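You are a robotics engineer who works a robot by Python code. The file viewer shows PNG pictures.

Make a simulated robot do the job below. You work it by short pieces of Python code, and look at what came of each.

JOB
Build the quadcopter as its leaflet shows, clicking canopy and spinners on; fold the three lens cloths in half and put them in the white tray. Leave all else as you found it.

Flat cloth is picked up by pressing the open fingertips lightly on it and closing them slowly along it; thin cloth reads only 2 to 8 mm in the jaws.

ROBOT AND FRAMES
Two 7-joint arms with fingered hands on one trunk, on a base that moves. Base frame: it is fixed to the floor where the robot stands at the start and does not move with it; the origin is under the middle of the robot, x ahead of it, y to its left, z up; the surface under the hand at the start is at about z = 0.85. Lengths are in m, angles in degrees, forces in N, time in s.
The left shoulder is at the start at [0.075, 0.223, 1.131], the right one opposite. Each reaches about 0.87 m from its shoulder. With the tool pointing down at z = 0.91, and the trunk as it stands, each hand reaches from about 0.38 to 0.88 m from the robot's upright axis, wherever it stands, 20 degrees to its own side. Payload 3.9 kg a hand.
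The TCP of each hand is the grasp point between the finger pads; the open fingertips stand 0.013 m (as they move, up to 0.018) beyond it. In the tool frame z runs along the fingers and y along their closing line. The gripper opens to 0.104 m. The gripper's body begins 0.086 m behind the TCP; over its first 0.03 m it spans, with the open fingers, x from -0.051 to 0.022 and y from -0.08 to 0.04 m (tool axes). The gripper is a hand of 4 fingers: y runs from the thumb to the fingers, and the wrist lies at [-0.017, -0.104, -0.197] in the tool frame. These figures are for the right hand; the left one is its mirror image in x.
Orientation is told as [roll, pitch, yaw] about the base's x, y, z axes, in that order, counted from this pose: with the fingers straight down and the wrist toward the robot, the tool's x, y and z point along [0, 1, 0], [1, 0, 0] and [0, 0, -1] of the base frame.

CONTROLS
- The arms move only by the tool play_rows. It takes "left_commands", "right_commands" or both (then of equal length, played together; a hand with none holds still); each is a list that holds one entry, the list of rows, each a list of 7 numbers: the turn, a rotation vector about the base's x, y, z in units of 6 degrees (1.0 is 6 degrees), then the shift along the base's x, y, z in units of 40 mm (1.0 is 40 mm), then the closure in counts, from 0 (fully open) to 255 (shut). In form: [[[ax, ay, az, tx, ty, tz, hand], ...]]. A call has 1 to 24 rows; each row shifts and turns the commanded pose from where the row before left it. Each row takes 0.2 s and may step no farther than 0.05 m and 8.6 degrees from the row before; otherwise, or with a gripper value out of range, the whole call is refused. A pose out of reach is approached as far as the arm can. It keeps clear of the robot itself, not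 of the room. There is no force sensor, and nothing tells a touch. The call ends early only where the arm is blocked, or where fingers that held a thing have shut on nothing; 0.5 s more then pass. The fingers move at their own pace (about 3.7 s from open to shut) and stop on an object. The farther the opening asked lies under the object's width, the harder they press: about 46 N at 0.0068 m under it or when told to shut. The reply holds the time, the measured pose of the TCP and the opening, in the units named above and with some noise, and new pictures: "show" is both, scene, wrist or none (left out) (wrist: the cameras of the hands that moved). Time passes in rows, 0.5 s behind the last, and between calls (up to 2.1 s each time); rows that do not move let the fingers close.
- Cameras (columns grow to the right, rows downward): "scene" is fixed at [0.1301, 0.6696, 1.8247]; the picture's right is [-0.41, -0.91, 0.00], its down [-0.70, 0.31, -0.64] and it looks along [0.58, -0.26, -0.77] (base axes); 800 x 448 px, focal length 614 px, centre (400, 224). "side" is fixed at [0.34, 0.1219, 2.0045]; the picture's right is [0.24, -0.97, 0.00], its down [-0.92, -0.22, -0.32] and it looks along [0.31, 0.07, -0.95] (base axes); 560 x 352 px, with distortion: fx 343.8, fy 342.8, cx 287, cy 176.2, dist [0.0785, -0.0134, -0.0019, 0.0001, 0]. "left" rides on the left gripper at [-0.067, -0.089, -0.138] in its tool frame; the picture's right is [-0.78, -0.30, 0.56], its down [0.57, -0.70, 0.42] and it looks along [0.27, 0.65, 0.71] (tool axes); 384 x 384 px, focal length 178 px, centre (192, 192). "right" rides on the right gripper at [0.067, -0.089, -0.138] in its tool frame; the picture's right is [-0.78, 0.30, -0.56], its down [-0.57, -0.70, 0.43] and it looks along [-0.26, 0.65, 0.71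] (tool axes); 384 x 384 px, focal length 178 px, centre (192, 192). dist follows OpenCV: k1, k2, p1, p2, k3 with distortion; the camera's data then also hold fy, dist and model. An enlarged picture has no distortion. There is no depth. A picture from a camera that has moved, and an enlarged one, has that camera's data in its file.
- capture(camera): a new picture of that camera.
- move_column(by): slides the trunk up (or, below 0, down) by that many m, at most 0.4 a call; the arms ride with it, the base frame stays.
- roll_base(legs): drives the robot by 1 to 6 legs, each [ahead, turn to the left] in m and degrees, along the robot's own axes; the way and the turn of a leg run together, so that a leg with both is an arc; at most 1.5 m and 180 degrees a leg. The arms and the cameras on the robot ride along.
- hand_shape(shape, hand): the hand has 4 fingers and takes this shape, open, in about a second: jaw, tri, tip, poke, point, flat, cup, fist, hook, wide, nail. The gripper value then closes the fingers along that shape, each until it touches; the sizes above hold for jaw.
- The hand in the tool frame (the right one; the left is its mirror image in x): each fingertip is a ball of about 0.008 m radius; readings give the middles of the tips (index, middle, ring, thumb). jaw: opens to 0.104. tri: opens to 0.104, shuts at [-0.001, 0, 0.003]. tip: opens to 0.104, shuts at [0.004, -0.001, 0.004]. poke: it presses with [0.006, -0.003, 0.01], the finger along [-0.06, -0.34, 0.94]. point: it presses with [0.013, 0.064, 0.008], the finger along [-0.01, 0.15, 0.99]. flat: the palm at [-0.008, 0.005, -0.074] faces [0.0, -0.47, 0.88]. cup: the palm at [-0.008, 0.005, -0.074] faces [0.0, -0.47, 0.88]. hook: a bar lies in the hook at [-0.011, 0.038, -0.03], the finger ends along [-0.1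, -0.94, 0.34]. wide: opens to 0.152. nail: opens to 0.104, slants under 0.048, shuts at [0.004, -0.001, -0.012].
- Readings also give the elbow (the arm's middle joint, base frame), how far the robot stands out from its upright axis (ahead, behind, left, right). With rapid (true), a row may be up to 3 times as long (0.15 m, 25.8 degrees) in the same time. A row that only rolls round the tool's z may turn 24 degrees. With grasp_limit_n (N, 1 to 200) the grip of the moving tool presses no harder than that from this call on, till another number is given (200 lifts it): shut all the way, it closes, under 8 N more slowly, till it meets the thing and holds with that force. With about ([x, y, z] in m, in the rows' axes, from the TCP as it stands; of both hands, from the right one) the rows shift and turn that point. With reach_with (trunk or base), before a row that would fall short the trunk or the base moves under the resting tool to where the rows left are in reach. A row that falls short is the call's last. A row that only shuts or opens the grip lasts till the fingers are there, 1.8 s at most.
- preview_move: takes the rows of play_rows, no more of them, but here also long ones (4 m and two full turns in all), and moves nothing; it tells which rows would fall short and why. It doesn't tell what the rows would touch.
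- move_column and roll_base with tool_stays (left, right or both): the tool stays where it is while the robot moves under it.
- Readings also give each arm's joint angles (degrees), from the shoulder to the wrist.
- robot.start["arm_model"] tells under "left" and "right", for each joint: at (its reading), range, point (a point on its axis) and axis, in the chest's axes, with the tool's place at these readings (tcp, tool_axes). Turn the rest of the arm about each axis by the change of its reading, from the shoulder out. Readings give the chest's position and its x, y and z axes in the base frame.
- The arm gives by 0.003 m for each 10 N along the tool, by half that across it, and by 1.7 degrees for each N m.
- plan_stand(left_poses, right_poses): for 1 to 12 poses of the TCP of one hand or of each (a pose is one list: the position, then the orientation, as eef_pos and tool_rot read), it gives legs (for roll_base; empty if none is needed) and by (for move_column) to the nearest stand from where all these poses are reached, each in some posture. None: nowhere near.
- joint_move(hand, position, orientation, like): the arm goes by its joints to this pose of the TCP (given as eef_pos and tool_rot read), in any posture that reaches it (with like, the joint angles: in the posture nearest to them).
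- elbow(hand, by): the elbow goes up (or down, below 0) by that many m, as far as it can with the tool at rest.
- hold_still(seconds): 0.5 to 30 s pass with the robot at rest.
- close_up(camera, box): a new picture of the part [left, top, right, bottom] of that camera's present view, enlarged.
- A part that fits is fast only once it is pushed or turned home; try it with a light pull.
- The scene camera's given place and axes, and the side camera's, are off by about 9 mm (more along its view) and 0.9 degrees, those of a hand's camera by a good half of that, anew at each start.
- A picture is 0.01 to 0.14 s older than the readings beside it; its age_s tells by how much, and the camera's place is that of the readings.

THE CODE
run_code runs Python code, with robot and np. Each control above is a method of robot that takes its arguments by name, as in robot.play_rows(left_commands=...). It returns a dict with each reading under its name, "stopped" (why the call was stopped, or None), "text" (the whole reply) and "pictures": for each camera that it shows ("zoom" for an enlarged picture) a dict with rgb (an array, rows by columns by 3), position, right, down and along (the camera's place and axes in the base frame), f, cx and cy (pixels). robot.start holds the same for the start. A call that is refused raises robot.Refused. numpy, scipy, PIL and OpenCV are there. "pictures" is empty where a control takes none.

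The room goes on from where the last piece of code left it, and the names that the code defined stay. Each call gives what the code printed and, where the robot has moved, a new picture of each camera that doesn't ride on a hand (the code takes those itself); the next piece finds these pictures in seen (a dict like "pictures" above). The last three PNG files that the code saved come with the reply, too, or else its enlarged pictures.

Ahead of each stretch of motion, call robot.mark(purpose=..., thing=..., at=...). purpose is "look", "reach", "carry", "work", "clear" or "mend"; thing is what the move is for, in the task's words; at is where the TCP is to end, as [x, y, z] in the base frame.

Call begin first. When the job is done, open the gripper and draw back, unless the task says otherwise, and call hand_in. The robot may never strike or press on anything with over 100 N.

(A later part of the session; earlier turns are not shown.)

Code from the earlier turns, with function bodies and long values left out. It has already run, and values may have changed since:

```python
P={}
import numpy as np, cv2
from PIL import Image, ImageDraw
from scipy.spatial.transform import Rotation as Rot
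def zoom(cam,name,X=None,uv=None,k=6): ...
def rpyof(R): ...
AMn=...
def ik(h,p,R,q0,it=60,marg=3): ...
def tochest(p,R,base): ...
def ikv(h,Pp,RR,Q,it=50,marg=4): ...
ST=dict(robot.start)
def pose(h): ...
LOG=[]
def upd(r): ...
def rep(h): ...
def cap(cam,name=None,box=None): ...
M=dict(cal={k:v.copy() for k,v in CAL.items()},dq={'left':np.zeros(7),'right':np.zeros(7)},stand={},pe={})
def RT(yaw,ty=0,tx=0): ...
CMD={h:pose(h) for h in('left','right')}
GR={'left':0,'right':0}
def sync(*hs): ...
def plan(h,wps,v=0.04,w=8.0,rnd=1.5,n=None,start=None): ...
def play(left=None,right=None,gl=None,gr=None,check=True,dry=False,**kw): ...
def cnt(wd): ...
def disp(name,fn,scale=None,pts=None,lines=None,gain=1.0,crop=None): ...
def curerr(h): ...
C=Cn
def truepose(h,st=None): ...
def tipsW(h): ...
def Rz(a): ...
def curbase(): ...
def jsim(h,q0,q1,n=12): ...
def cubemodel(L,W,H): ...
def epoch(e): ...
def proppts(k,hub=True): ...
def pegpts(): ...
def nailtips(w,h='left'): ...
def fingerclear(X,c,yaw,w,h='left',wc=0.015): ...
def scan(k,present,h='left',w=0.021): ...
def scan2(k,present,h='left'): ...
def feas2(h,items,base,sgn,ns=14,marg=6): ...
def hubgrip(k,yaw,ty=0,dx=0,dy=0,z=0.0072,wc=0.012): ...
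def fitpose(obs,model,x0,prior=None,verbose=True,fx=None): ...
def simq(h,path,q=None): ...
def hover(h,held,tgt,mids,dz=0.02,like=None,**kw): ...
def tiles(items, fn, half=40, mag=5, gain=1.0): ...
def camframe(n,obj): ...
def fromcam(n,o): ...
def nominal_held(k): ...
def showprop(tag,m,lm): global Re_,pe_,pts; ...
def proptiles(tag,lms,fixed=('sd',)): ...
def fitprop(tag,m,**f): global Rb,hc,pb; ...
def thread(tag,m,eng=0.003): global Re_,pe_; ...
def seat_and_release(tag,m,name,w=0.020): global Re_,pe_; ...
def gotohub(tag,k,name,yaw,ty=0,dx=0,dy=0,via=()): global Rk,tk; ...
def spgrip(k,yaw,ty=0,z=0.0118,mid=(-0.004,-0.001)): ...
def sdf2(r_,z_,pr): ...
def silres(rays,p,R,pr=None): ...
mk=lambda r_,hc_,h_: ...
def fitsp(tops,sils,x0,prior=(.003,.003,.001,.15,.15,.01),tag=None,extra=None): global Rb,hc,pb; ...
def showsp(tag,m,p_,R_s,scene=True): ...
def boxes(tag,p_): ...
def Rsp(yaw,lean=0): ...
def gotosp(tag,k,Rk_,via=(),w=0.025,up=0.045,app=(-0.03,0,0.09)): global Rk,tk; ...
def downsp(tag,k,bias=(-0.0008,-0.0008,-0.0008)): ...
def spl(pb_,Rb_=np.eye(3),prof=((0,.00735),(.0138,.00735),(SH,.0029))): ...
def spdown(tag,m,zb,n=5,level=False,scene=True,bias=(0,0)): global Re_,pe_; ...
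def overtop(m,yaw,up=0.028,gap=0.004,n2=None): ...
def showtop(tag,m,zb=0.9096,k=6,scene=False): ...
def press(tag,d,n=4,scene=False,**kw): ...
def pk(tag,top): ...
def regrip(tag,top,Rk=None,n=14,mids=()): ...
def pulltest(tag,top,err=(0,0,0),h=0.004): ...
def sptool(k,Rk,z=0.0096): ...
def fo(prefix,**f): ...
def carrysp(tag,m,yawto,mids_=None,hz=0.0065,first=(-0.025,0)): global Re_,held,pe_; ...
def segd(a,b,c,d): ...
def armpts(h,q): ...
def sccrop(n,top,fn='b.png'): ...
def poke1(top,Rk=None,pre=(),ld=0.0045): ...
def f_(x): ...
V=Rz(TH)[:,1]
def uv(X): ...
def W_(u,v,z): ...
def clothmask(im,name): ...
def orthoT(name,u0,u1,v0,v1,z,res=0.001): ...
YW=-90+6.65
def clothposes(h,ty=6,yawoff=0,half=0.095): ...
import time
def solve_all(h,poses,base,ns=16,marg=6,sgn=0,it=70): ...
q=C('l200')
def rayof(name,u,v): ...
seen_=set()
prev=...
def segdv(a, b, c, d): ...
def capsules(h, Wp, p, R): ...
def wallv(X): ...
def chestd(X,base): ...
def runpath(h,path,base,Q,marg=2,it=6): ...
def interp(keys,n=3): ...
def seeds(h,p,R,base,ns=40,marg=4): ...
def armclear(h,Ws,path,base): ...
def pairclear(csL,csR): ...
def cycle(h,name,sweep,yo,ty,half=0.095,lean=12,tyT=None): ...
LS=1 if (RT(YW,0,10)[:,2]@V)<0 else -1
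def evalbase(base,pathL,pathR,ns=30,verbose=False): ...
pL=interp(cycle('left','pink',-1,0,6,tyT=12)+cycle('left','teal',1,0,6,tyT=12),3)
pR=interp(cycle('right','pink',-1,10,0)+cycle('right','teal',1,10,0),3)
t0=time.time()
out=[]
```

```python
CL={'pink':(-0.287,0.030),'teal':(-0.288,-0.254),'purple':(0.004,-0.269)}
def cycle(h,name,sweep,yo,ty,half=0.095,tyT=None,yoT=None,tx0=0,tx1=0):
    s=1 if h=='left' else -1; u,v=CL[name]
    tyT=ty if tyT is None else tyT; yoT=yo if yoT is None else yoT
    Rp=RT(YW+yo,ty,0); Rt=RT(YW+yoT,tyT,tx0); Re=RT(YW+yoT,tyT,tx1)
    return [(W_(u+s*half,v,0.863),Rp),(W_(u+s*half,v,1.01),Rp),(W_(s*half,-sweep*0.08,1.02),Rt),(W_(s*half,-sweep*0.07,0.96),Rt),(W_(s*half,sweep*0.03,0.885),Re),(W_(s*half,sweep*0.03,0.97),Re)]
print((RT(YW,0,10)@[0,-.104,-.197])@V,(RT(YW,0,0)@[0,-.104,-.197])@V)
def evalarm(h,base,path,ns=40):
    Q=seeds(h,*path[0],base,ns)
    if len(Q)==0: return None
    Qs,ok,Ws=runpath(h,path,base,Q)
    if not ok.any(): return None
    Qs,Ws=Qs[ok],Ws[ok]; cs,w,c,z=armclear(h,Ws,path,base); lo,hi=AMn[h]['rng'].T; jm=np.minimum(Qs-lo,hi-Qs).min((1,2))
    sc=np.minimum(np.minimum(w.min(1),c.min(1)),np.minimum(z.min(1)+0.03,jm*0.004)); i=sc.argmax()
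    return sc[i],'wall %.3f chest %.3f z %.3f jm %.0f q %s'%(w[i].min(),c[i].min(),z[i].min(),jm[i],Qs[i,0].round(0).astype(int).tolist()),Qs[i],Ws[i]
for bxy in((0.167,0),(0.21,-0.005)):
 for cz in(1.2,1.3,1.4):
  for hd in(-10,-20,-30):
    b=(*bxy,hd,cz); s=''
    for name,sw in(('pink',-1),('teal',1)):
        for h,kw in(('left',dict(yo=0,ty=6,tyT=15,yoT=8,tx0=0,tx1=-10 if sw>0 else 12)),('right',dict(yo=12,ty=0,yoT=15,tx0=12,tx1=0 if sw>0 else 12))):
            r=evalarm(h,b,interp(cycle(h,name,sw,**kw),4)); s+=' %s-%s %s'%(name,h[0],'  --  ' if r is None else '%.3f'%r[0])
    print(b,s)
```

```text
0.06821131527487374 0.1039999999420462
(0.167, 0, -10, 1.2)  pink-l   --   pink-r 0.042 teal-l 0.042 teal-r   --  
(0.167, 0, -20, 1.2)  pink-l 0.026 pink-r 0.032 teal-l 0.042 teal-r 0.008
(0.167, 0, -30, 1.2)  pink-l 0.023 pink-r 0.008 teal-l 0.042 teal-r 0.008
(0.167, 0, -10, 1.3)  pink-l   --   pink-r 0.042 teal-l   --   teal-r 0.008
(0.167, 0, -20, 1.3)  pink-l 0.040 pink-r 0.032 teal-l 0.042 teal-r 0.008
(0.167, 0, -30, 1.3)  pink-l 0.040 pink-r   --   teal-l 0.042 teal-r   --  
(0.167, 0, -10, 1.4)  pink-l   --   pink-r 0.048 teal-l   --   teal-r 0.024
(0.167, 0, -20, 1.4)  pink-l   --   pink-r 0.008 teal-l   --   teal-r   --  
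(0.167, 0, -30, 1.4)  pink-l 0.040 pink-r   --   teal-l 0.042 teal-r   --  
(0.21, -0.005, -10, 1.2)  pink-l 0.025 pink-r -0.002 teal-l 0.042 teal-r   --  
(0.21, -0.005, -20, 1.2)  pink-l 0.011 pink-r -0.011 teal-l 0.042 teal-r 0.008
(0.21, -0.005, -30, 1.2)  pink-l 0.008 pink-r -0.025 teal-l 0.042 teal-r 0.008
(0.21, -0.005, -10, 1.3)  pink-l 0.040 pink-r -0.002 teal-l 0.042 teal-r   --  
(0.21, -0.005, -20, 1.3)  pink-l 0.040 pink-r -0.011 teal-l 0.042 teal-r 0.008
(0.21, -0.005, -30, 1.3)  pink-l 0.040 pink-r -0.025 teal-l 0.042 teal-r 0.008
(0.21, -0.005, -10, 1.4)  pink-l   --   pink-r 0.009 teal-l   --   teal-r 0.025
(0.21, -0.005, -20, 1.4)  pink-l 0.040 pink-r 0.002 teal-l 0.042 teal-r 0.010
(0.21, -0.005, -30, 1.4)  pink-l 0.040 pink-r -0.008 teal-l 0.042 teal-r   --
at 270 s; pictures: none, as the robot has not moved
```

```python
KL=lambda sw:dict(yo=0,ty=6,tyT=15,yoT=8,tx0=0,tx1=-10 if sw>0 else 12)
KR=lambda sw:dict(yo=12,ty=0,yoT=15,tx0=12,tx1=0 if sw>0 else 12)
b=(0.167,0,-20,1.3)
for name,sw in(('pink',-1),('teal',1)):
    pL=interp(cycle('left',name,sw,**KL(sw)),4); pR=interp(cycle('right',name,sw,**KR(sw)),4)
    s,info,(qL,wL,qR,wR)=evalbase(b,pL,pR,ns=60,verbose=True); print(name,s,info)
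    for i in range(0,21,4): print('   ',qL[i].round(0),wL[i,3].round(2),'|',qR[i].round(0),wR[i,3].round(2))
for hd in(-10,-20,-30):
  for d in(0.08,0.12,0.16):
    for cz in (1.2,1.3):
        a=np.radians((hd-20)/2); b=(0.167+d*np.cos(a),d*np.sin(a),hd,cz); s=''
        for h,kw in(('left',KL(1)),('right',KR(1))):
            r=evalarm(h,b,interp(cycle(h,'purple',1,**kw),4)); s+=' %s %s'%(h[0],'  --  ' if r is None else '%.3f '%r[0]+r[1])
        print(np.round(b,3),s)
```

```text
pink 0.02413402561242102 pair 0.024 | L wall 0.040 chest 0.195 z 0.027 jm 9 q [52, 64, -95, 116, 28, -24, 31] | R wall 0.186 chest 0.032 z 0.026 jm 19 q [93, 3, -115, 100, -106, 85, -7]
    [ 52.  64. -95. 116.  28. -24.  31.] [0.56 0.33 1.23] | [  93.    3. -115.  100. -106.   85.   -7.] [ 0.47 -0.24  1.29]
    [ 74.  79. -96. 135.  52. -31.  25.] [0.56 0.35 1.34] | [ 107.   18. -101.  116.  -94.   94.  -11.] [ 0.46 -0.28  1.4 ]
    [ 81.  67. -95.  86. 106. -29. -32.] [0.59 0.3  1.34] | [101.  -1. -95.  46. -92.  85. -65.] [ 0.47 -0.2   1.33]
    [ 76.  61. -96.  80. 104. -24. -33.] [0.6  0.27 1.31] | [ 95.  -4. -99.  42. -95.  81. -65.] [ 0.47 -0.2   1.3 ]
    [ 74.  26. -96.  40. 104. -36. -36.] [0.6  0.12 1.24] | [  86.    4. -104.   43.  -98.   71.  -69.] [ 0.46 -0.25  1.27]
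    [ 83.  37. -99.  58. 102. -39. -26.] [0.62 0.15 1.3 ] | [  95.   12. -101.   55.  -95.   77.  -68.] [ 0.47 -0.28  1.32]
teal 0.03428972393329834 pair 0.042 | L wall 0.042 chest 0.154 z 0.027 jm 33 q [61, 10, -81, 64, 52, -36, 11] | R wall 0.020 chest 0.127 z 0.026 jm 9 q [92, 51, -130, 113, -131, 67, -28]
    [ 61.  10. -81.  64.  52. -36.  11.] [0.55 0.07 1.16] | [  92.   51. -130.  113. -131.   67.  -28.] [ 0.37 -0.45  1.35]
    [ 71.  20. -73.  83.  58. -51.  15.] [0.59 0.09 1.23] | [ 116.   70. -132.  129. -117.   71.  -44.] [ 0.28 -0.47  1.46]
    [ 70.  38. -67.  62.  80. -45. -24.] [0.61 0.18 1.25] | [ 102.   21. -107.   61.  -87.   75.  -72.] [ 0.45 -0.31  1.37]
    [ 66.  35. -68.  58.  79. -40. -27.] [0.6  0.17 1.23] | [  97.   15. -109.   56.  -89.   71.  -70.] [ 0.46 -0.29  1.33]
    [ 49.  47. -61.  67.  91. -26. -46.] [0.57 0.26 1.19] | [  90.  -14. -115.   30.  -95.   77.  -63.] [ 0.45 -0.16  1.25]
    [ 53.  56. -61.  80.  87. -31. -34.] [0.58 0.29 1.23] | [ 102.   -5. -110.   45.  -91.   81.  -60.] [ 0.46 -0.19  1.32]
[  0.244  -0.021 -10.      1.2  ]  l   --   r 0.052 wall 0.052 chest 0.148 z 0.026 jm 16 q [106, 47, -131, 89, -100, 62, -54]
[  0.244  -0.021 -10.      1.3  ]  l   --   r 0.028 wall 0.064 chest 0.166 z 0.026 jm 7 q [95, 38, -139, 98, 64, -57, 156]
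[  0.283  -0.031 -10.      1.2  ]  l   --   r 0.022 wall 0.022 chest 0.148 z 0.026 jm 19 q [106, 52, -128, 98, -105, 66, -48]
[  0.283  -0.031 -10.      1.3  ]  l   --   r 0.015 wall 0.080 chest 0.147 z 0.026 jm 4 q [101, 32, -143, 86, -99, 51, -39]
[  0.322  -0.041 -10.      1.2  ]  l   --   r 0.025 wall 0.025 chest 0.125 z 0.026 jm 10 q [113, 48, -137, 106, -103, 62, -40]
[  0.322  -0.041 -10.      1.3  ]  l   --   r 0.038 wall 0.038 chest 0.153 z 0.026 jm 10 q [99, 38, -137, 94, -109, 58, -32]
[  0.242  -0.027 -20.      1.2  ]  l   --   r 0.043 wall 0.043 chest 0.148 z 0.026 jm 23 q [99, 37, -116, 78, -104, 69, -61]
[  0.242  -0.027 -20.      1.3  ]  l   --   r 0.038 wall 0.038 chest 0.146 z 0.026 jm 15 q [85, 29, -113, 66, -113, 66, -59]
[  0.28   -0.041 -20.      1.2  ]  l 0.019 wall 0.019 chest 0.174 z 0.027 jm 25 q [78, 8, -72, 28, 99, -45, -40] r 0.047 wall 0.058 chest 0.116 z 0.026 jm 12 q [111, 34, -134, 109, 73, -61, 151]
[  0.28   -0.041 -20.      1.3  ]  l   --   r 0.036 wall 0.058 chest 0.136 z 0.026 jm 9 q [98, 25, -137, 97, 66, -58, 157]
[  0.317  -0.055 -20.      1.2  ]  l 0.019 wall 0.019 chest 0.170 z 0.027 jm 16 q [61, 12, -34, 35, -114, 55, 129] r 0.050 wall 0.050 chest 0.098 z 0.026 jm 13 q [115, 31, -134, 96, -94, 59, -45]
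[  0.317  -0.055 -20.      1.3  ]  l 0.019 wall 0.019 chest 0.149 z 0.027 jm 26 q [61, 5, -54, 35, 71, -42, -38] r 0.020 wall 0.084 chest 0.107 z 0.026 jm 5 q [105, 17, -142, 84, -94, 50, -38]
[  0.24   -0.034 -30.      1.2  ]  l 0.019 wall 0.019 chest 0.194 z 0.027 jm 28 q [70, 20, -55, 34, 84, -49, -39] r 0.037 wall 0.084 chest 0.106 z 0.026 jm 9 q [106, 19, -125, 88, 78, -63, 137]
[  0.24   -0.034 -30.      1.3  ]  l   --   r 0.018 wall 0.029 chest 0.092 z 0.026 jm 4 q [61, 17, -86, 70, 33, -83, 119]
[  0.276  -0.051 -30.      1.2  ]  l 0.019 wall 0.019 chest 0.222 z 0.027 jm 19 q [72, 34, -86, 39, -56, 39, 126] r 0.025 wall 0.078 chest 0.084 z 0.026 jm 6 q [111, 17, -128, 75, -88, 60, -59]
[  0.276  -0.051 -30.      1.3  ]  l 0.019 wall 0.019 chest 0.170 z 0.027 jm 8 q [65, 15, -105, 10, -22, 38, 101] r 0.008 wall 0.042 chest 0.090 z 0.026 jm 2 q [38, 11, -60, 75, 2, -93, 104]
[  0.312  -0.068 -30.      1.2  ]  l 0.019 wall 0.019 chest 0.189 z 0.027 jm 15 q [45, 28, -37, 76, 54, -61, -20] r 0.031 wall 0.066 chest 0.070 z 0.026 jm 8 q [117, 19, -131, 107, 79, -59, 152]
[  0.312  -0.068 -30.      1.3  ]  l 0.019 wall 0.019 chest 0.218 z 0.027 jm 5 q [70, 33, -108, 45, -28, 22, 112] r 0.008 wall 0.065 chest 0.100 z 0.026 jm 2 q [102, 9, -133, 73, -95, 56, -48]
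at 270 s; pictures: none, as the robot has not moved
```

```python
b1=(0.1637+0.0002,0.001,-20,1.30)
KL=lambda sw:dict(yo=0,ty=0,tyT=15,yoT=8,tx0=0,tx1=-10 if sw>0 else 12)
KR=lambda sw:dict(yo=10,ty=0,yoT=15,tx0=12,tx1=0 if sw>0 else 12)
pL=interp(cycle('left','pink',-1,**KL(-1))+cycle('left','teal',1,**KL(1)),4); pR=interp(cycle('right','pink',-1,**KR(-1))+cycle('right','teal',1,**KR(1)),4)
RES={}
for h,path in(('left',pL),('right',pR)):
    Q=seeds(h,*path[0],b1,120); Qs,ok,Ws=runpath(h,path,b1,Q); cs,w,c,z=armclear(h,Ws,path,b1); lo,hi=AMn[h]['rng'].T; jm=np.minimum(Qs-lo,hi-Qs).min((1,2)); RES[h]=(Qs,Ws,cs)
    for i in np.argsort(Q[:,2]): print(h,i,ok[i],Q[i].round(0),'wall %.3f chest %.3f z %.3f jm %.0f min|j6| %.0f'%(w[i].min(),c[i].min(),z[i].min(),jm[i],np.abs(Qs[i,:,5]).min()),'elb',Ws[i,0,3].round(2))
# right arm: tool stays while the base turns
q=np.array([ST['right_joint angles']],float); p,R=pose('right'); p=p+[0,0,0.1]
for hd in np.linspace(0,-20,6):
    b=(b1[0],b1[1],hd,1.30); Qs,ok,Ws=runpath('right',[(p,R)],b,q,it=15); q=Qs[:,0]; print(hd,ok,q.round(0),Ws[0,0,3].round(3),'wall %.3f'%(wallv(Ws[0,0,3])-0.065))
path=interp([(p,R),(pR[0][0]+[0,0,0.08],pR[0][1]),pR[0]],8); Qs,ok,Ws=runpath('right',path,b1,q); print(ok); 
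for i in range(0,17,2): print(Qs[0,i].round(0),Ws[0,i,3].round(3),'wall %.3f'%(wallv(Ws[0,i,3])-0.065))
```

```text
left 6 False [ 101.   40. -143.   94. -108.  -13. -148.] wall 0.040 chest 0.130 z 0.026 jm 2 min|j6| 9 elb [0.61 0.16 1.38]
left 9 True [ 103.   38. -141.  112.  142.   16.  -36.] wall 0.040 chest 0.163 z 0.026 jm 4 min|j6| 2 elb [0.6  0.15 1.39]
left 14 False [  98.   43. -137.   96. -120.   -8. -140.] wall 0.040 chest 0.130 z 0.026 jm 2 min|j6| 8 elb [0.61 0.17 1.37]
left 22 True [ 100.   43. -135.  110.  157.   10.  -56.] wall 0.040 chest 0.154 z 0.026 jm 2 min|j6| 0 elb [0.61 0.17 1.38]
left 24 False [  96.   46. -132.   98. -140.   -3. -122.] wall 0.040 chest 0.130 z 0.026 jm 2 min|j6| 3 elb [0.61 0.19 1.37]
left 0 False [  96.   47. -130.  101. -155.   -0. -108.] wall 0.040 chest 0.130 z 0.026 jm 2 min|j6| 0 elb [0.61 0.19 1.36]
left 13 False [  76.   59. -123.  103.  -17.   -1.   94.] wall 0.040 chest 0.171 z 0.026 jm 2 min|j6| 0 elb [0.59 0.28 1.3 ]
left 25 False [  75.   60. -121.  107.    3.   -5.   73.] wall 0.040 chest 0.171 z 0.026 jm 2 min|j6| 1 elb [0.59 0.28 1.3 ]
left 26 False [  76.   59. -120.  100.  -37.    2.  114.] wall 0.040 chest 0.169 z 0.026 jm 7 min|j6| 2 elb [0.59 0.28 1.3 ]
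left 3 False [  74.   60. -117.   98.  -50.    5.  126.] wall 0.040 chest 0.168 z 0.026 jm 6 min|j6| 5 elb [0.59 0.28 1.29]
left 5 False [  71.   62. -116.  111.   21.   -9.   53.] wall 0.040 chest 0.171 z 0.026 jm 2 min|j6| 1 elb [0.59 0.29 1.29]
left 23 False [  71.   60. -112.   97.  -61.    8.  135.] wall 0.040 chest 0.166 z 0.026 jm 5 min|j6| 8 elb [0.59 0.29 1.28]
left 8 True [  64.   63. -106.  113.   37.  -16.   33.] wall 0.040 chest 0.173 z 0.026 jm 12 min|j6| 12 elb [0.58 0.31 1.27]
left 20 False [  64.   62. -102.   96.  -74.   14.  144.] wall 0.040 chest 0.162 z 0.026 jm 2 min|j6| 14 elb [0.58 0.3  1.27]
left 21 True [ 52.  64. -91. 115.  48. -24.  17.] wall 0.040 chest 0.171 z 0.026 jm 12 min|j6| 20 elb [0.56 0.33 1.23]
left 17 False [ 55.  62. -89.  95. -84.  21. 148.] wall 0.040 chest 0.158 z 0.026 jm 2 min|j6| 21 elb [0.57 0.32 1.24]
left 7 True [ 40.  62. -77. 115.  52. -31.   6.] wall 0.040 chest 0.158 z 0.026 jm 12 min|j6| 25 elb [0.54 0.34 1.2 ]
left 16 True [ 22.  53. -55. 115.  53. -45.  -7.] wall 0.040 chest 0.130 z 0.026 jm 13 min|j6| 36 elb [0.49 0.34 1.13]
left 1 False [  28.   54.  -53.   95. -102.   41.  146.] wall 0.040 chest 0.138 z 0.026 jm 2 min|j6| 39 elb [0.51 0.34 1.15]
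left 11 True [ 12.  42. -41. 114.  49. -56. -17.] wall 0.040 chest 0.109 z 0.026 jm 15 min|j6| 43 elb [0.45 0.32 1.08]
left 19 False [  17.   46.  -38.   95. -111.   51.  142.] wall 0.040 chest 0.124 z 0.026 jm 2 min|j6| 44 elb [0.47 0.33 1.1 ]
left 4 True [  5.  29. -30. 112.  44. -67. -27.] wall 0.040 chest 0.089 z 0.026 jm 16 min|j6| 50 elb [0.4  0.29 1.04]
left 18 True [  1.  15. -22. 111.  36. -76. -37.] wall 0.040 chest 0.075 z 0.016 jm 9 min|j6| 55 elb [0.36 0.24 1.02]
left 12 True [ -1.   5. -16. 110.  30. -81. -44.] wall 0.040 chest 0.064 z 0.009 jm 4 min|j6| 55 elb [0.33 0.19 1.01]
left 15 False [   4.   21.  -12.   96. -130.   71.  128.] wall 0.040 chest 0.105 z 0.012 jm 2 min|j6| 47 elb [0.39 0.26 1.03]
left 10 False [   1.   10.   -4.   97. -138.   77.  121.] wall 0.040 chest 0.082 z -0.000 jm 4 min|j6| 49 elb [0.35 0.22 1.02]
left 2 True [ -1. -18.  -3. 107.  14. -89. -62.] wall 0.040 chest 0.035 z 0.023 jm 2 min|j6| 54 elb [0.3  0.09 1.03]
right 8 False [ 101.    1. -123.  120.   75.  -79. -165.] wall 0.051 chest 0.009 z 0.008 jm 2 min|j6| 2 elb [ 0.47 -0.22  1.33]
right 6 False [  91.    7. -120.  120.   69.  -89. -168.] wall 0.051 chest 0.028 z 0.008 jm 2 min|j6| 0 elb [ 0.46 -0.26  1.29]
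right 0 True [  89.    6. -112.   99. -110.   89.   -8.] wall 0.008 chest 0.037 z 0.026 jm 9 min|j6| 70 elb [ 0.46 -0.26  1.28]
right 4 True [  75.   12. -104.  101. -122.  101.  -14.] wall -0.015 chest 0.037 z 0.026 jm 2 min|j6| 77 elb [ 0.44 -0.3   1.22]
right 3 True [  62.   15.  -94.  103. -136.  111.  -22.] wall -0.016 chest 0.037 z 0.026 jm 2 min|j6| 77 elb [ 0.41 -0.33  1.17]
right 7 False [ -12.    0.  -67.  102.  -45. -110.  107.] wall 0.110 chest -0.050 z -0.003 jm 2 min|j6| 94 elb [ 0.12 -0.19  1.01]
right 9 False [ -21.   -6.  -62.  100.  -56. -103.  100.] wall 0.110 chest -0.050 z 0.007 jm 2 min|j6| 94 elb [ 0.09 -0.15  1.03]
right 2 False [-34. -14. -57.  98. -69. -91.  94.] wall 0.110 chest -0.050 z 0.012 jm 2 min|j6| 91 elb [ 0.07 -0.09  1.06]
right 1 False [-13.   1. -54. 118. 131. 111. -94.] wall 0.110 chest -0.047 z 0.012 jm 2 min|j6| 91 elb [ 0.11 -0.2   1.01]
right 5 False [ -36.  -13.  -50.  119.  112.   91. -106.] wall 0.110 chest -0.050 z 0.014 jm 2 min|j6| 91 elb [ 0.06 -0.09  1.06]
0.0 [ True] [[  58.   57.  -36.  109. -125.   90. -129.]] [ 0.462 -0.414  1.261] wall 0.053
-4.0 [ True] [[  61.   51.  -38.  106. -127.   90. -130.]] [ 0.455 -0.409  1.258] wall 0.058
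-8.0 [ True] [[  64.   46.  -41.  102. -128.   89. -132.]] [ 0.446 -0.404  1.258] wall 0.064
-12.0 [ True] [[  67.   40.  -43.   99. -129.   88. -133.]] [ 0.437 -0.399  1.258] wall 0.071
-16.0 [ True] [[  70.   35.  -45.   95. -129.   87. -135.]] [ 0.427 -0.393  1.26 ] wall 0.078
-20.0 [ True] [[  73.   29.  -46.   91. -130.   86. -137.]] [ 0.416 -0.386  1.262] wall 0.086
[ True]
[  73.   29.  -46.   91. -130.   86. -137.] [ 0.416 -0.386  1.262] wall 0.086
[  68.   30.  -52.  106. -139.   99. -110.] [ 0.405 -0.393  1.236] wall 0.080
[  63.   27.  -59.  114. -146.  113.  -85.] [ 0.399 -0.382  1.204] wall 0.092
[  76.   25.  -81.  114. -129.  112.  -46.] [ 0.43  -0.36   1.257] wall 0.110
[  75.   18.  -92.  111. -121.  113.  -17.] [ 0.437 -0.327  1.235] wall 0.142
[  74.   17.  -94.  109. -123.  111.  -17.] [ 0.436 -0.324  1.226] wall 0.145
[  72.   16.  -96.  107. -125.  109.  -17.] [ 0.433 -0.321  1.217] wall 0.149
[  71.   15.  -98.  104. -126.  107.  -17.] [ 0.431 -0.317  1.208] wall 0.153
[  70.   14. -100.  102. -128.  106.  -17.] [ 0.428 -0.313  1.198] wall 0.157
at 270 s; pictures: none, as the robot has not moved
```

```python
p,_=pose('left')
robot.mark(purpose='clear',thing='spinner',at=[float(x) for x in p+[0,0,0.1]])
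r=upd(robot.move_column(by=0.1)); sync(); rep('left'); rep('right'); print(ST['chest position'],ST['clock'])
if not r.get('stopped') and ST['left_eef_pos'][2]>1.01:
    robot.mark(purpose='reach',thing='pink lens cloth',at=[float(x) for x in W_(-0.192,0.03,0.863)])
    r=upd(robot.roll_base(legs=[[0,-20]],tool_stays='right')); sync(); rep('left'); rep('right'); print(ST['chest position'],ST['robot x, y, heading'],ST['clock'],curbase())
```

```text
left pos [0.5702, 0.3639, 1.0244] rot [-1.0, -4.4, -124.5] w 0.0232 elb [0.342, 0.493, 1.3509] q [65.2, 93.1, -94.1, 87.7, -41.6, 85.2, 48.5]
right pos [0.7207, -0.1058, 1.1619] rot [0.0, 0.1, 0.5] w 0.1037 elb [0.462, -0.415, 1.2621] q [58.1, 56.8, -36.2, 109.2, -125.5, 90.1, -128.6]
[0.1642, -0.0001, 1.3007] 271.8
left pos [0.6685, 0.2077, 1.0251] rot [-1.0, -4.4, -144.3] w 0.0232 elb [0.4969, 0.4049, 1.351] q [64.7, 92.9, -93.5, 87.5, -41.8, 85.4, 48.4]
right pos [0.7207, -0.1002, 1.1627] rot [-0.2, 0.3, 1.0] w 0.1037 elb [0.4202, -0.3829, 1.2639] q [72.6, 29.0, -46.6, 90.3, -129.9, 86.0, -136.6]
[0.164, 0.0, 1.3022] [0.1635, 0.0024, -19.7] 275.4 (0.164, 0.0, np.float64(-19.560169579963816), 1.3022)
at 275 s; pictures: scene, side
```

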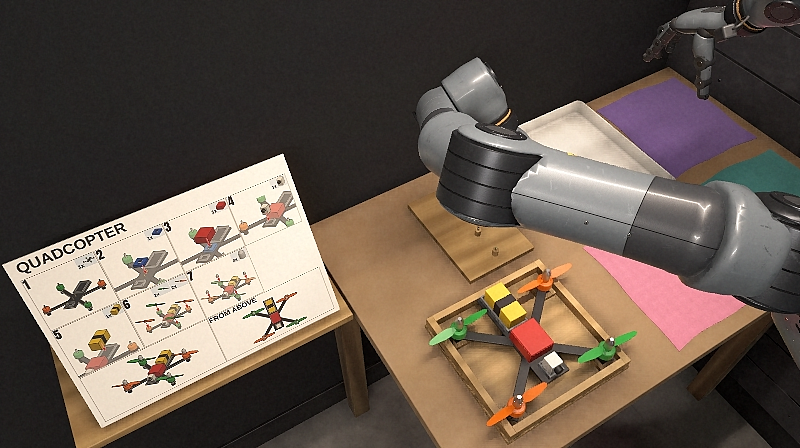

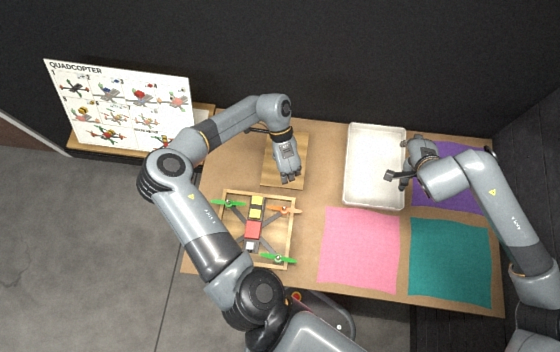

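```python
cap('scene','s201',[400,240,680,440]); disp('s201','a.png',scale=1.5)
cap('scene','s202',[540,40,800,220]); cap('side','d202',[300,100,520,320])
im,us,vs=orthoT('s202',-0.16,0.18,-0.43,-0.10,0.852); m_=clothmask(im,'purple')
for u in(0.11,0.10,0.05,0,-0.05,-0.09,-0.10):
    row=m_[np.argmin(abs(us-u))]; print(u,vs[row].max().round(3),vs[row].min().round(3),((vs[row].max()+vs[row].min())/2).round(3))
for v in(-0.17,-0.22,-0.27,-0.32,-0.37):
    col=m_[:,np.argmin(abs(vs-v))]; print('v',v,us[col].max().round(3),us[col].min().round(3))
Image.fromarray(im).resize((im.shape[1]*2,im.shape[0]*2)).save('b.png')
b1=curbase()
HALF=0.097
TL=(W_(-0.287+HALF,0.028,0.94),RT(YW)); TR=(W_(-0.287-HALF,0.035,0.94),RT(YW+10))
qL,ok=ik('left',*tochest(*TL,b1),[32,60,-66,120,53,-38,0]); print(qL.round(1),ok)
qR,ok=ik('right',*tochest(*TR,b1),[104,8,-112,108,-98,85,-7]); print(qR.round(1),ok)
jsim('left',ST['left_joint angles'],qL,8); jsim('right',ST['right_joint angles'],qR,8)
```

```text
0.11 -0.146 -0.389 -0.268
0.1 -0.146 -0.388 -0.267
0.05 -0.146 -0.388 -0.267
0 -0.141 -0.392 -0.267
-0.05 -0.139 -0.386 -0.263
-0.09 -0.139 -0.382 -0.261
-0.1 -0.139 -0.383 -0.261
v -0.17 0.126 -0.118
v -0.22 0.128 -0.118
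v -0.27 0.13 -0.12
v -0.32 0.124 -0.12
v -0.37 0.12 -0.127
[ 36.7  64.5 -62.1 123.9  59.5 -43.2   2.6] True
[ 104.6    8.2 -109.9  108.2  -96.1   86.    -6.5] True
0.00 [0.668 0.208 1.026] [  -1.   -4. -144.] minz 1.014 wall 0.120 elb [0.5  0.41 1.35] wr [0.78 0.26 1.21]
0.12 [0.695 0.106 1.027] [  17.   -8. -141.] minz 1.016 wall 0.131 elb [0.51 0.4  1.34] wr [0.77 0.22 1.2 ]
0.25 [0.722 0.023 1.044] [  30.  -14. -134.] minz 1.027 wall 0.144 elb [0.52 0.39 1.32] wr [0.76 0.18 1.19]
0.38 [ 0.749 -0.035  1.059] [  37.  -19. -125.] minz 1.036 wall 0.160 elb [0.52 0.39 1.3 ] wr [0.75 0.15 1.18]
0.50 [ 0.77  -0.068  1.061] [  38.  -24. -112.] minz 1.033 wall 0.176 elb [0.53 0.38 1.29] wr [0.73 0.12 1.17]
0.62 [ 0.777 -0.083  1.042] [ 31. -24. -99.] minz 1.013 wall 0.189 elb [0.53 0.37 1.27] wr [0.72 0.1  1.16]
0.75 [ 0.759 -0.087  1.008] [ 22. -20. -87.] minz 0.984 wall 0.205 elb [0.53 0.37 1.25] wr [0.69 0.07 1.15]
0.88 [ 0.711 -0.084  0.969] [ 11. -11. -82.] minz 0.956 wall 0.240 elb [0.53 0.36 1.23] wr [0.67 0.05 1.14]
1.00 [ 0.637 -0.075  0.94 ] [  0.  -0. -83.] minz 0.928 wall 0.280 elb [0.53 0.36 1.21] wr [0.64 0.03 1.14]
0.00 [ 0.72  -0.1    1.163] [-0.  0.  1.] minz 1.151 wall 0.089 elb [ 0.42 -0.38  1.26] wr [ 0.62 -0.12  1.36]
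0.12 [ 0.683 -0.042  1.139] [ 5.  4. -4.] minz 1.127 wall 0.104 elb [ 0.43 -0.37  1.28] wr [ 0.59 -0.07  1.34]
0.25 [0.641 0.    1.11 ] [ 7.  9. -9.] minz 1.099 wall 0.121 elb [ 0.44 -0.35  1.29] wr [ 0.56 -0.03  1.32]
0.38 [0.598 0.026 1.078] [  7.  13. -17.] minz 1.064 wall 0.137 elb [ 0.45 -0.33  1.3 ] wr [0.53 0.   1.29]
0.50 [0.556 0.034 1.044] [  5.  16. -26.] minz 1.025 wall 0.155 elb [ 0.46 -0.31  1.31] wr [0.5  0.02 1.26]
0.62 [0.518 0.026 1.01 ] [  2.  17. -37.] minz 0.989 wall 0.172 elb [ 0.46 -0.29  1.33] wr [0.47 0.03 1.23]
0.75 [0.486 0.001 0.979] [ -1.  14. -49.] minz 0.961 wall 0.189 elb [ 0.46 -0.28  1.34] wr [0.44 0.03 1.2 ]
0.88 [ 0.461 -0.039  0.955] [ -2.   8. -61.] minz 0.943 wall 0.206 elb [ 0.46 -0.26  1.35] wr [0.42 0.02 1.16]
1.00 [ 0.444 -0.091  0.94 ] [  0.   0. -73.] minz 0.928 wall 0.223 elb [ 0.46 -0.24  1.36] wr [0.4  0.   1.14]
at 275 s; pictures: a.png, b.png
```

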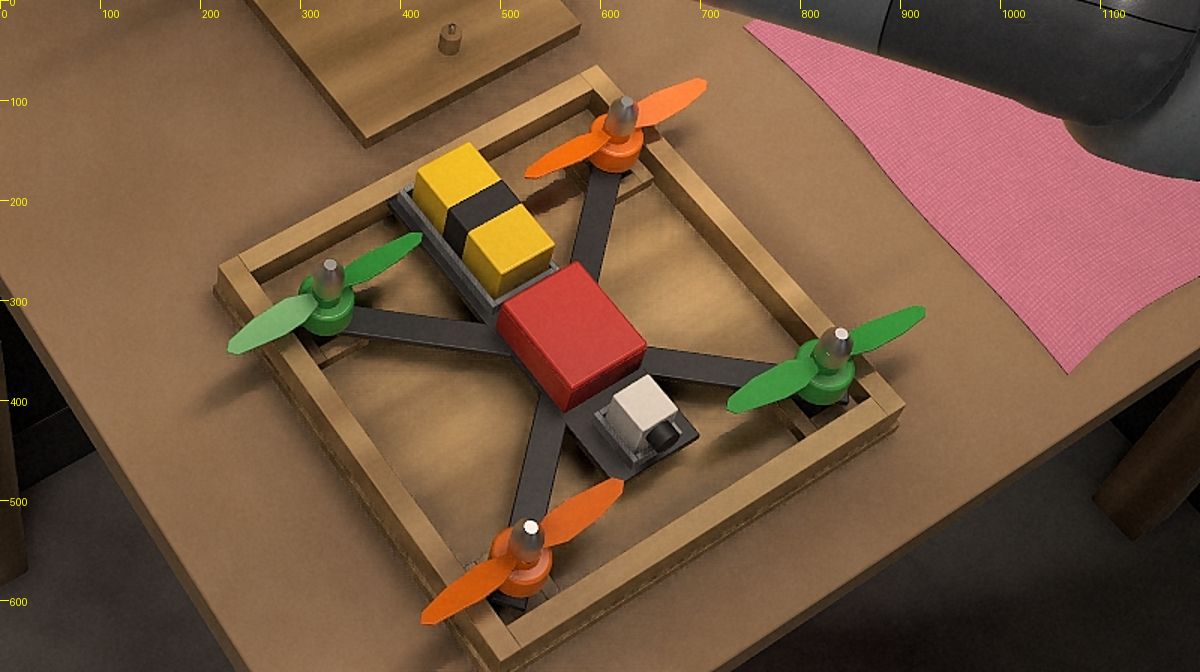

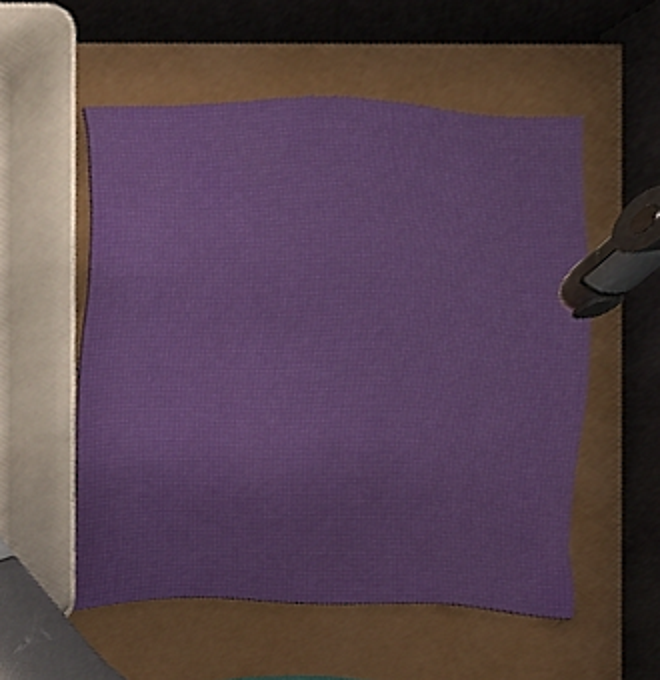

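```python
robot.mark(purpose='reach',thing='pink lens cloth',at=[float(x) for x in W_(-0.287-HALF,0.035,0.863)])
upd(robot.hand_shape(shape='tri',hand='right')); GR['right']=0
r=upd(robot.joint_move(hand='right',position=[float(x) for x in TR[0]],orientation=[float(x) for x in rpyof(TR[1])],like=[float(x) for x in qR])); sync(); rep('right')
robot.mark(purpose='reach',thing='pink lens cloth',at=[float(x) for x in W_(-0.287+HALF,0.028,0.863)])
upd(robot.hand_shape(shape='tri',hand='left')); GR['left']=0
r=upd(robot.joint_move(hand='left',position=[float(x) for x in TL[0]],orientation=[float(x) for x in rpyof(TL[1])],like=[float(x) for x in qL])); sync(); rep('left'); rep('right')
print(ST['clock'],ST['chest position'],ST['left_fingertips'],ST['right_fingertips'])
cap('left','l203'); cap('right','r203'); disp('l203','a.png'); disp('r203','b.png')
```

```text
right pos [0.4437, -0.0902, 0.9401] rot [0.0, -0.1, -73.1] w 0.1037 elb [0.464, -0.2419, 1.364] q [104.8, 8.2, -109.8, 108.3, -96.1, 86.0, -6.5]
left pos [0.6367, -0.0747, 0.9398] rot [-0.1, 0.0, -83.3] w 0.094 elb [0.524, 0.3561, 1.2041] q [36.1, 64.2, -61.2, 124.0, 59.6, -43.9, 2.2]
right pos [0.4439, -0.09, 0.9401] rot [-0.1, -0.1, -73.1] w 0.1037 elb [0.464, -0.2418, 1.364] q [104.7, 8.2, -109.8, 108.2, -96.1, 86.1, -6.7]
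283.6 [0.1638, 0.0, 1.3014] [[-0.0131, 0.0603, 0.0023], [0.0119, 0.0606, 0.0031], [0.0297, -0.0075, -0.0535], [0.0002, -0.0598, 0.0016]] [[0.0119, 0.0595, 0.0028], [-0.011, 0.0597, 0.004], [-0.0305, -0.0077, -0.0536], [-0.0005, -0.0591, 0.0011]]
at 284 s; pictures: scene, side, a.png, b.png
```

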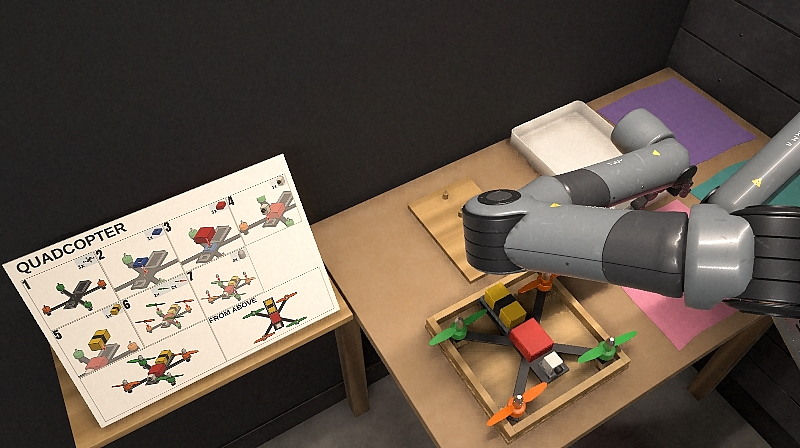

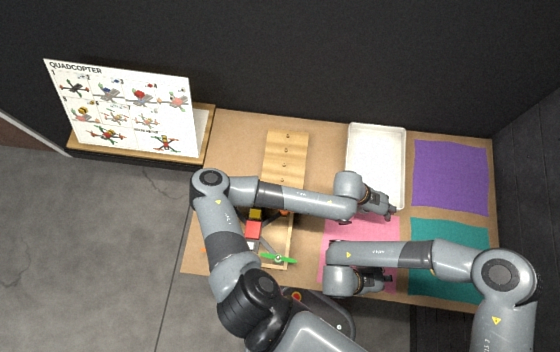

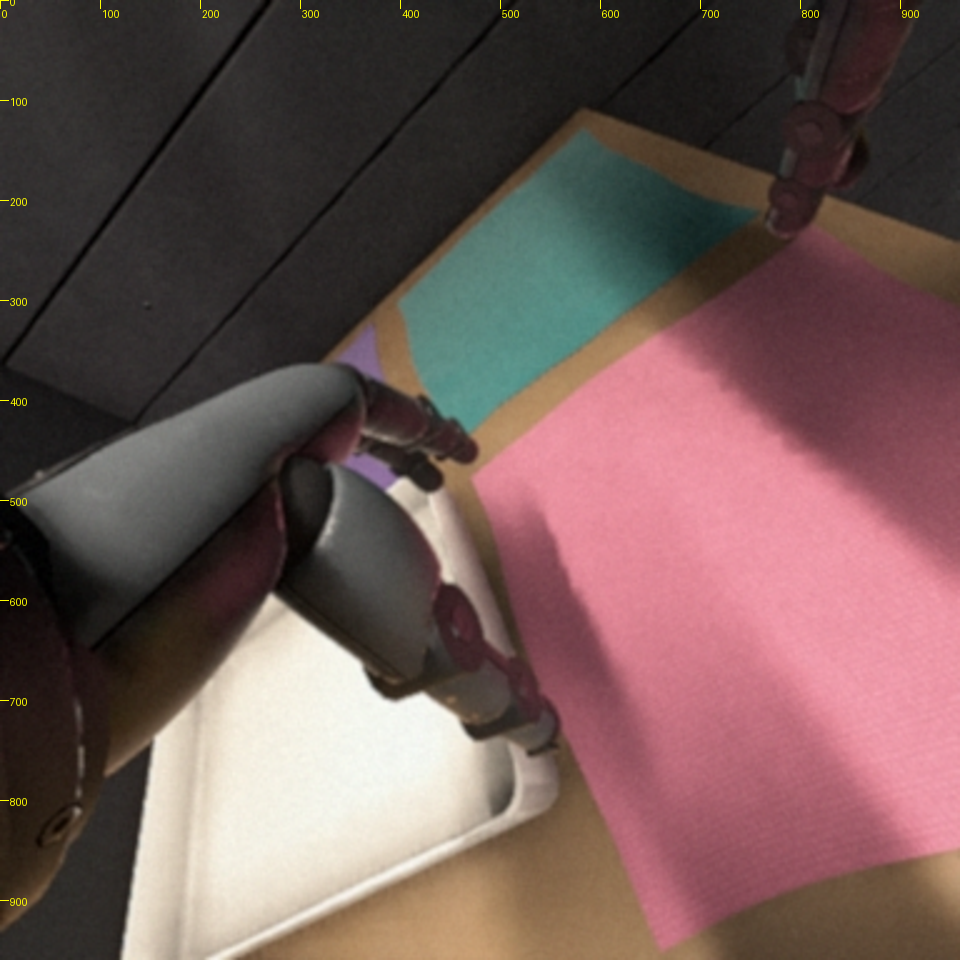

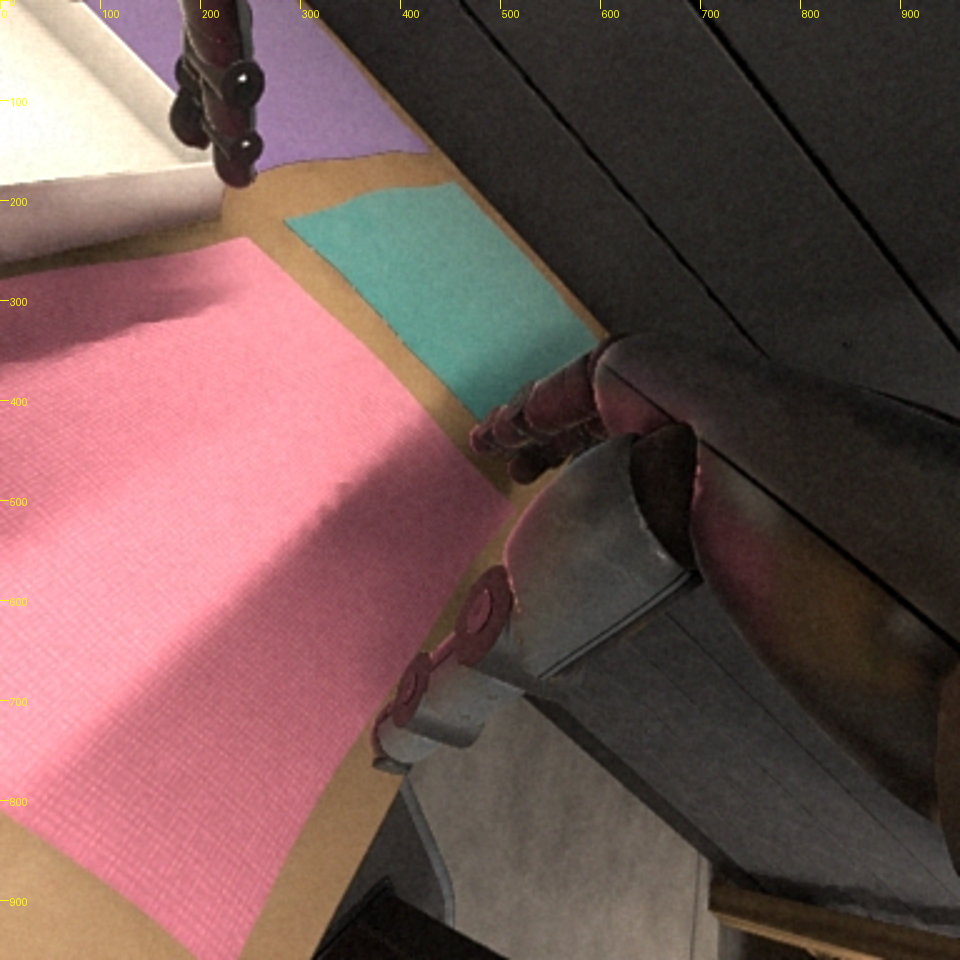

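```python
cap('side','d203',[340,170,420,230]); cap('side','d204',[310,120,510,310])
for h in('left','right'):
    p,R=truepose(h); print(h,'true',p.round(4),rpyof(R).round(1),uv(p).round(4),'err',(curerr(h)[:3]*1000).round(1))
def edges(name,cl,u0,u1,v0,v1,vv,uu):
    im,us,vs=orthoT(name,u0,u1,v0,v1,0.852); m_=clothmask(im,cl)
    s=''
    for u in uu:
        row=m_[np.argmin(abs(us-u))]
        if row.any(): s+=' u=%.2f:v %.3f..%.3f'%(u,vs[row].min(),vs[row].max())
    s+='\n'
    for v in vv:
        col=m_[:,np.argmin(abs(vs-v))]
        if col.any(): s+=' v=%.2f:u %.3f..%.3f'%(v,us[col].min(),us[col].max())
    print(name,s); return im
ims=[edges(n,'pink',-0.46,-0.10,-0.15,0.2,(-0.05,0.03,0.11),(-0.19,-0.25,-0.32,-0.385)) for n in('l203','r203','d200')]
Image.fromarray(np.concatenate(ims,1)).save('a.png')
disp('d203','b.png',scale=1.6,gain=1.3)
rim=[W_(-0.15,0.1,0.889),W_(-0.15,-0.1,0.889),W_(0.15,-0.1,0.889),W_(0.15,0.1,0.889),W_(-0.15,0.1,0.889)]
disp('r203','c.png',lines=[[W_(-0.15,v,0.889) for v in np.linspace(-0.1,0.02,5)],[W_(-0.15,v,0.851) for v in np.linspace(-0.1,0.02,5)]],pts=list(tipsW('left')[:2]))
```

```text
left true [ 0.6382 -0.0774  0.9388] [  0.7   0.5 -83.8] [[-0.1892  0.0256]] err [ 1.5 -2.7 -1. ]
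right true [ 0.4461 -0.0912  0.9402] [  0.   -0.1 -73.3] [[-0.3816  0.0341]] err [ 2.2 -1.2  0.1]
l203  u=-0.19:v -0.095..0.150 u=-0.25:v -0.097..0.151 u=-0.32:v -0.094..0.097 u=-0.39:v -0.014..0.029
 v=-0.05:u -0.412..-0.167 v=0.03:u -0.384..-0.157 v=0.11:u -0.308..-0.162
r203  u=-0.19:v -0.100..0.057 u=-0.25:v -0.103..0.102 u=-0.32:v -0.099..0.155 u=-0.39:v -0.063..0.157
 v=-0.05:u -0.411..-0.162 v=0.03:u -0.409..-0.154 v=0.11:u -0.406..-0.260
d200  u=-0.19:v -0.099..0.149 u=-0.25:v -0.101..0.149 u=-0.32:v -0.098..0.154 u=-0.39:v -0.092..0.155
 v=-0.05:u -0.414..-0.166 v=0.03:u -0.410..-0.157 v=0.11:u -0.408..-0.163
at 287 s; pictures: a.png, b.png, c.png
```

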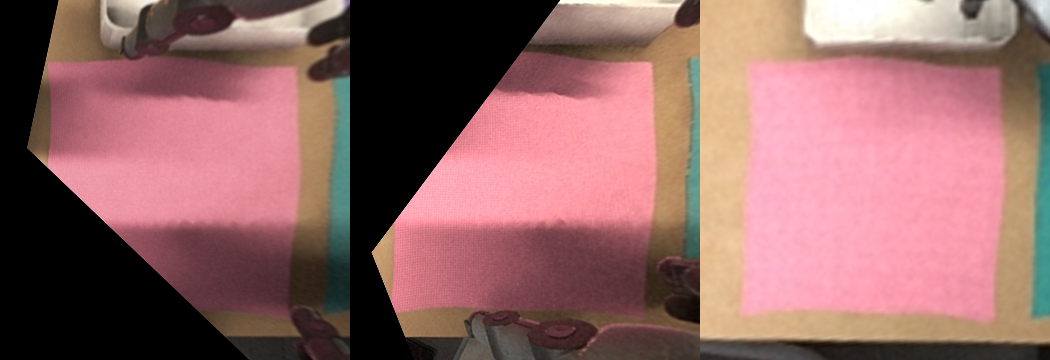

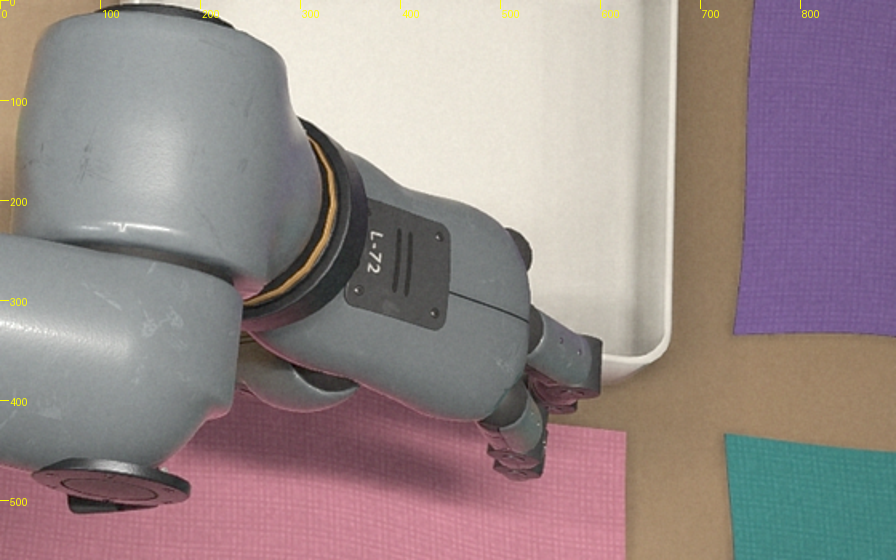

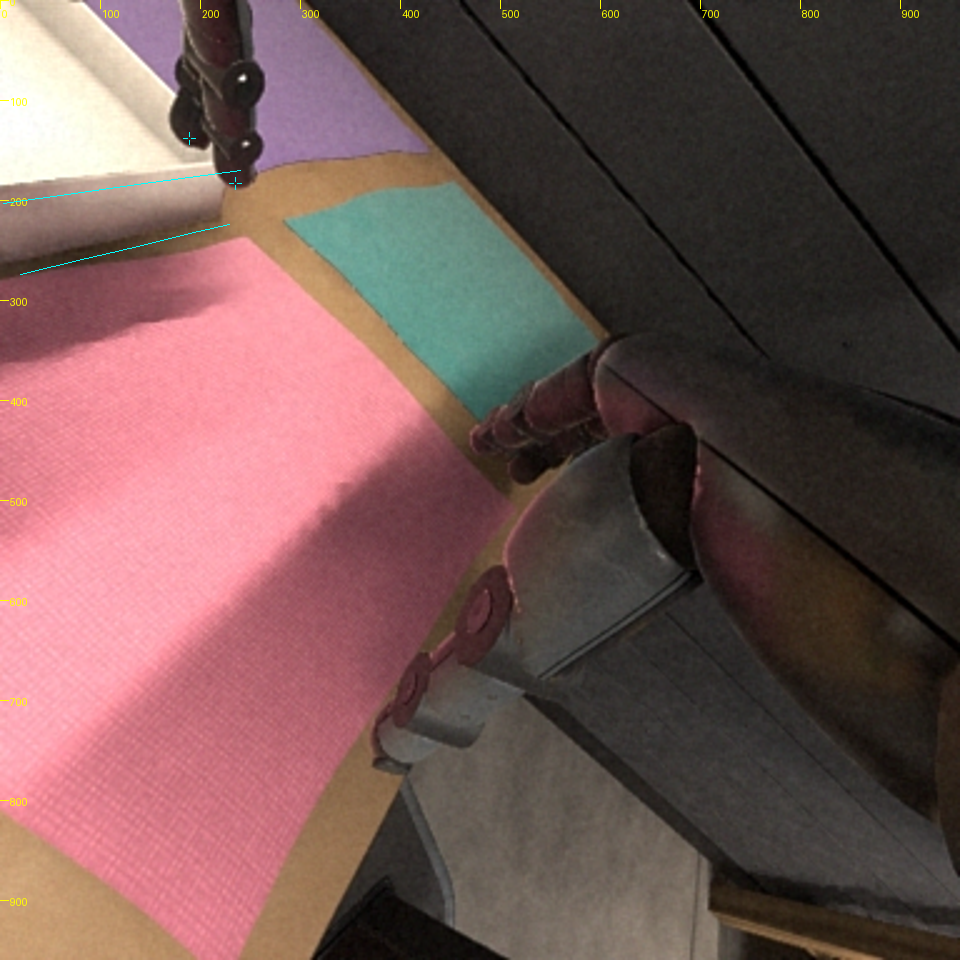

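```python
def tgt(h,u,v,z,R):
    e=curerr(h); return W_(u,v,z)-e[:3],Rot.from_rotvec(-e[3:]).as_matrix()@R
def two(wl,wr,v=0.04,w=8.0,rnd=1.0,n=None):
    if n is None: n=max(len(plan('left',wl,v,w,rnd)),len(plan('right',wr,v,w,rnd)))
    return plan('left',wl,v,w,rnd,n=n),plan('right',wr,v,w,rnd,n=n)
def ease(h,T,fr):
    p0,Ra=CMD[h]; rv=Rot.from_matrix(T[1]@Ra.T).as_rotvec()
    return [(p0+s*(T[0]-p0),Rot.from_rotvec(min(1,s*1.3)*rv).as_matrix()@Ra) for s in fr]
GL=tgt('left',-0.195,0.0255,0.8625,RT(YW,4,0)); GRt=tgt('right',-0.378,0.031,0.8625,RT(YW+6,0,0))
fr=[0.08,0.22,0.38,0.54,0.68,0.79,0.87,0.93,0.97,1.0]
robot.mark(purpose='reach',thing='pink lens cloth',at=[float(x) for x in GL[0]])
r=play(left=ease('left',GL,fr),right=ease('right',GRt,fr),gl=cnt(0.058),gr=cnt(0.058),grasp_limit_n=18)
print(ST['left_fingertips'],ST['right_fingertips'])
for h,n in(('left','l205'),('right','r205')):
    zoom(h,n,X=pose(h)[0],k=2.2)
disp('l205','a.png',gain=1.5); disp('r205','b.png',gain=1.5)
```

```text
left pos [0.6315, -0.0753, 0.8648] rot [3.5, -0.5, -82.8] w 0.0589 elb [0.5048, 0.3461, 1.1602] q [29.0, 57.4, -65.4, 116.3, 44.3, -38.0, 3.3]
   lag mm [0.5 0.1 1.3] deg [-0.02 -0.28  0.04] tips [-0.011, 0.0369, 0.0037] [0.0007, -0.0378, 0.0029]
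right pos [0.4475, -0.0928, 0.8631] rot [0.0, 0.0, -77.4] w 0.0581 elb [0.4671, -0.2259, 1.3049] q [95.7, 1.2, -117.0, 96.8, -99.7, 82.0, -4.5]
   lag mm [-0.3 -0.2  0.7] deg [ 0.   -0.14 -0.29] tips [0.01, 0.0354, 0.0037] [-0.0002, -0.037, 0.0032]
[[-0.011, 0.0369, 0.0037], [0.0107, 0.0359, 0.0045], [0.0296, -0.0079, -0.0528], [0.0007, -0.0378, 0.0029]] [[0.01, 0.0354, 0.0037], [-0.0117, 0.0372, 0.0046], [-0.0305, -0.0077, -0.0536], [-0.0002, -0.037, 0.0032]]
at 289 s; pictures: scene, side, a.png, b.png
```

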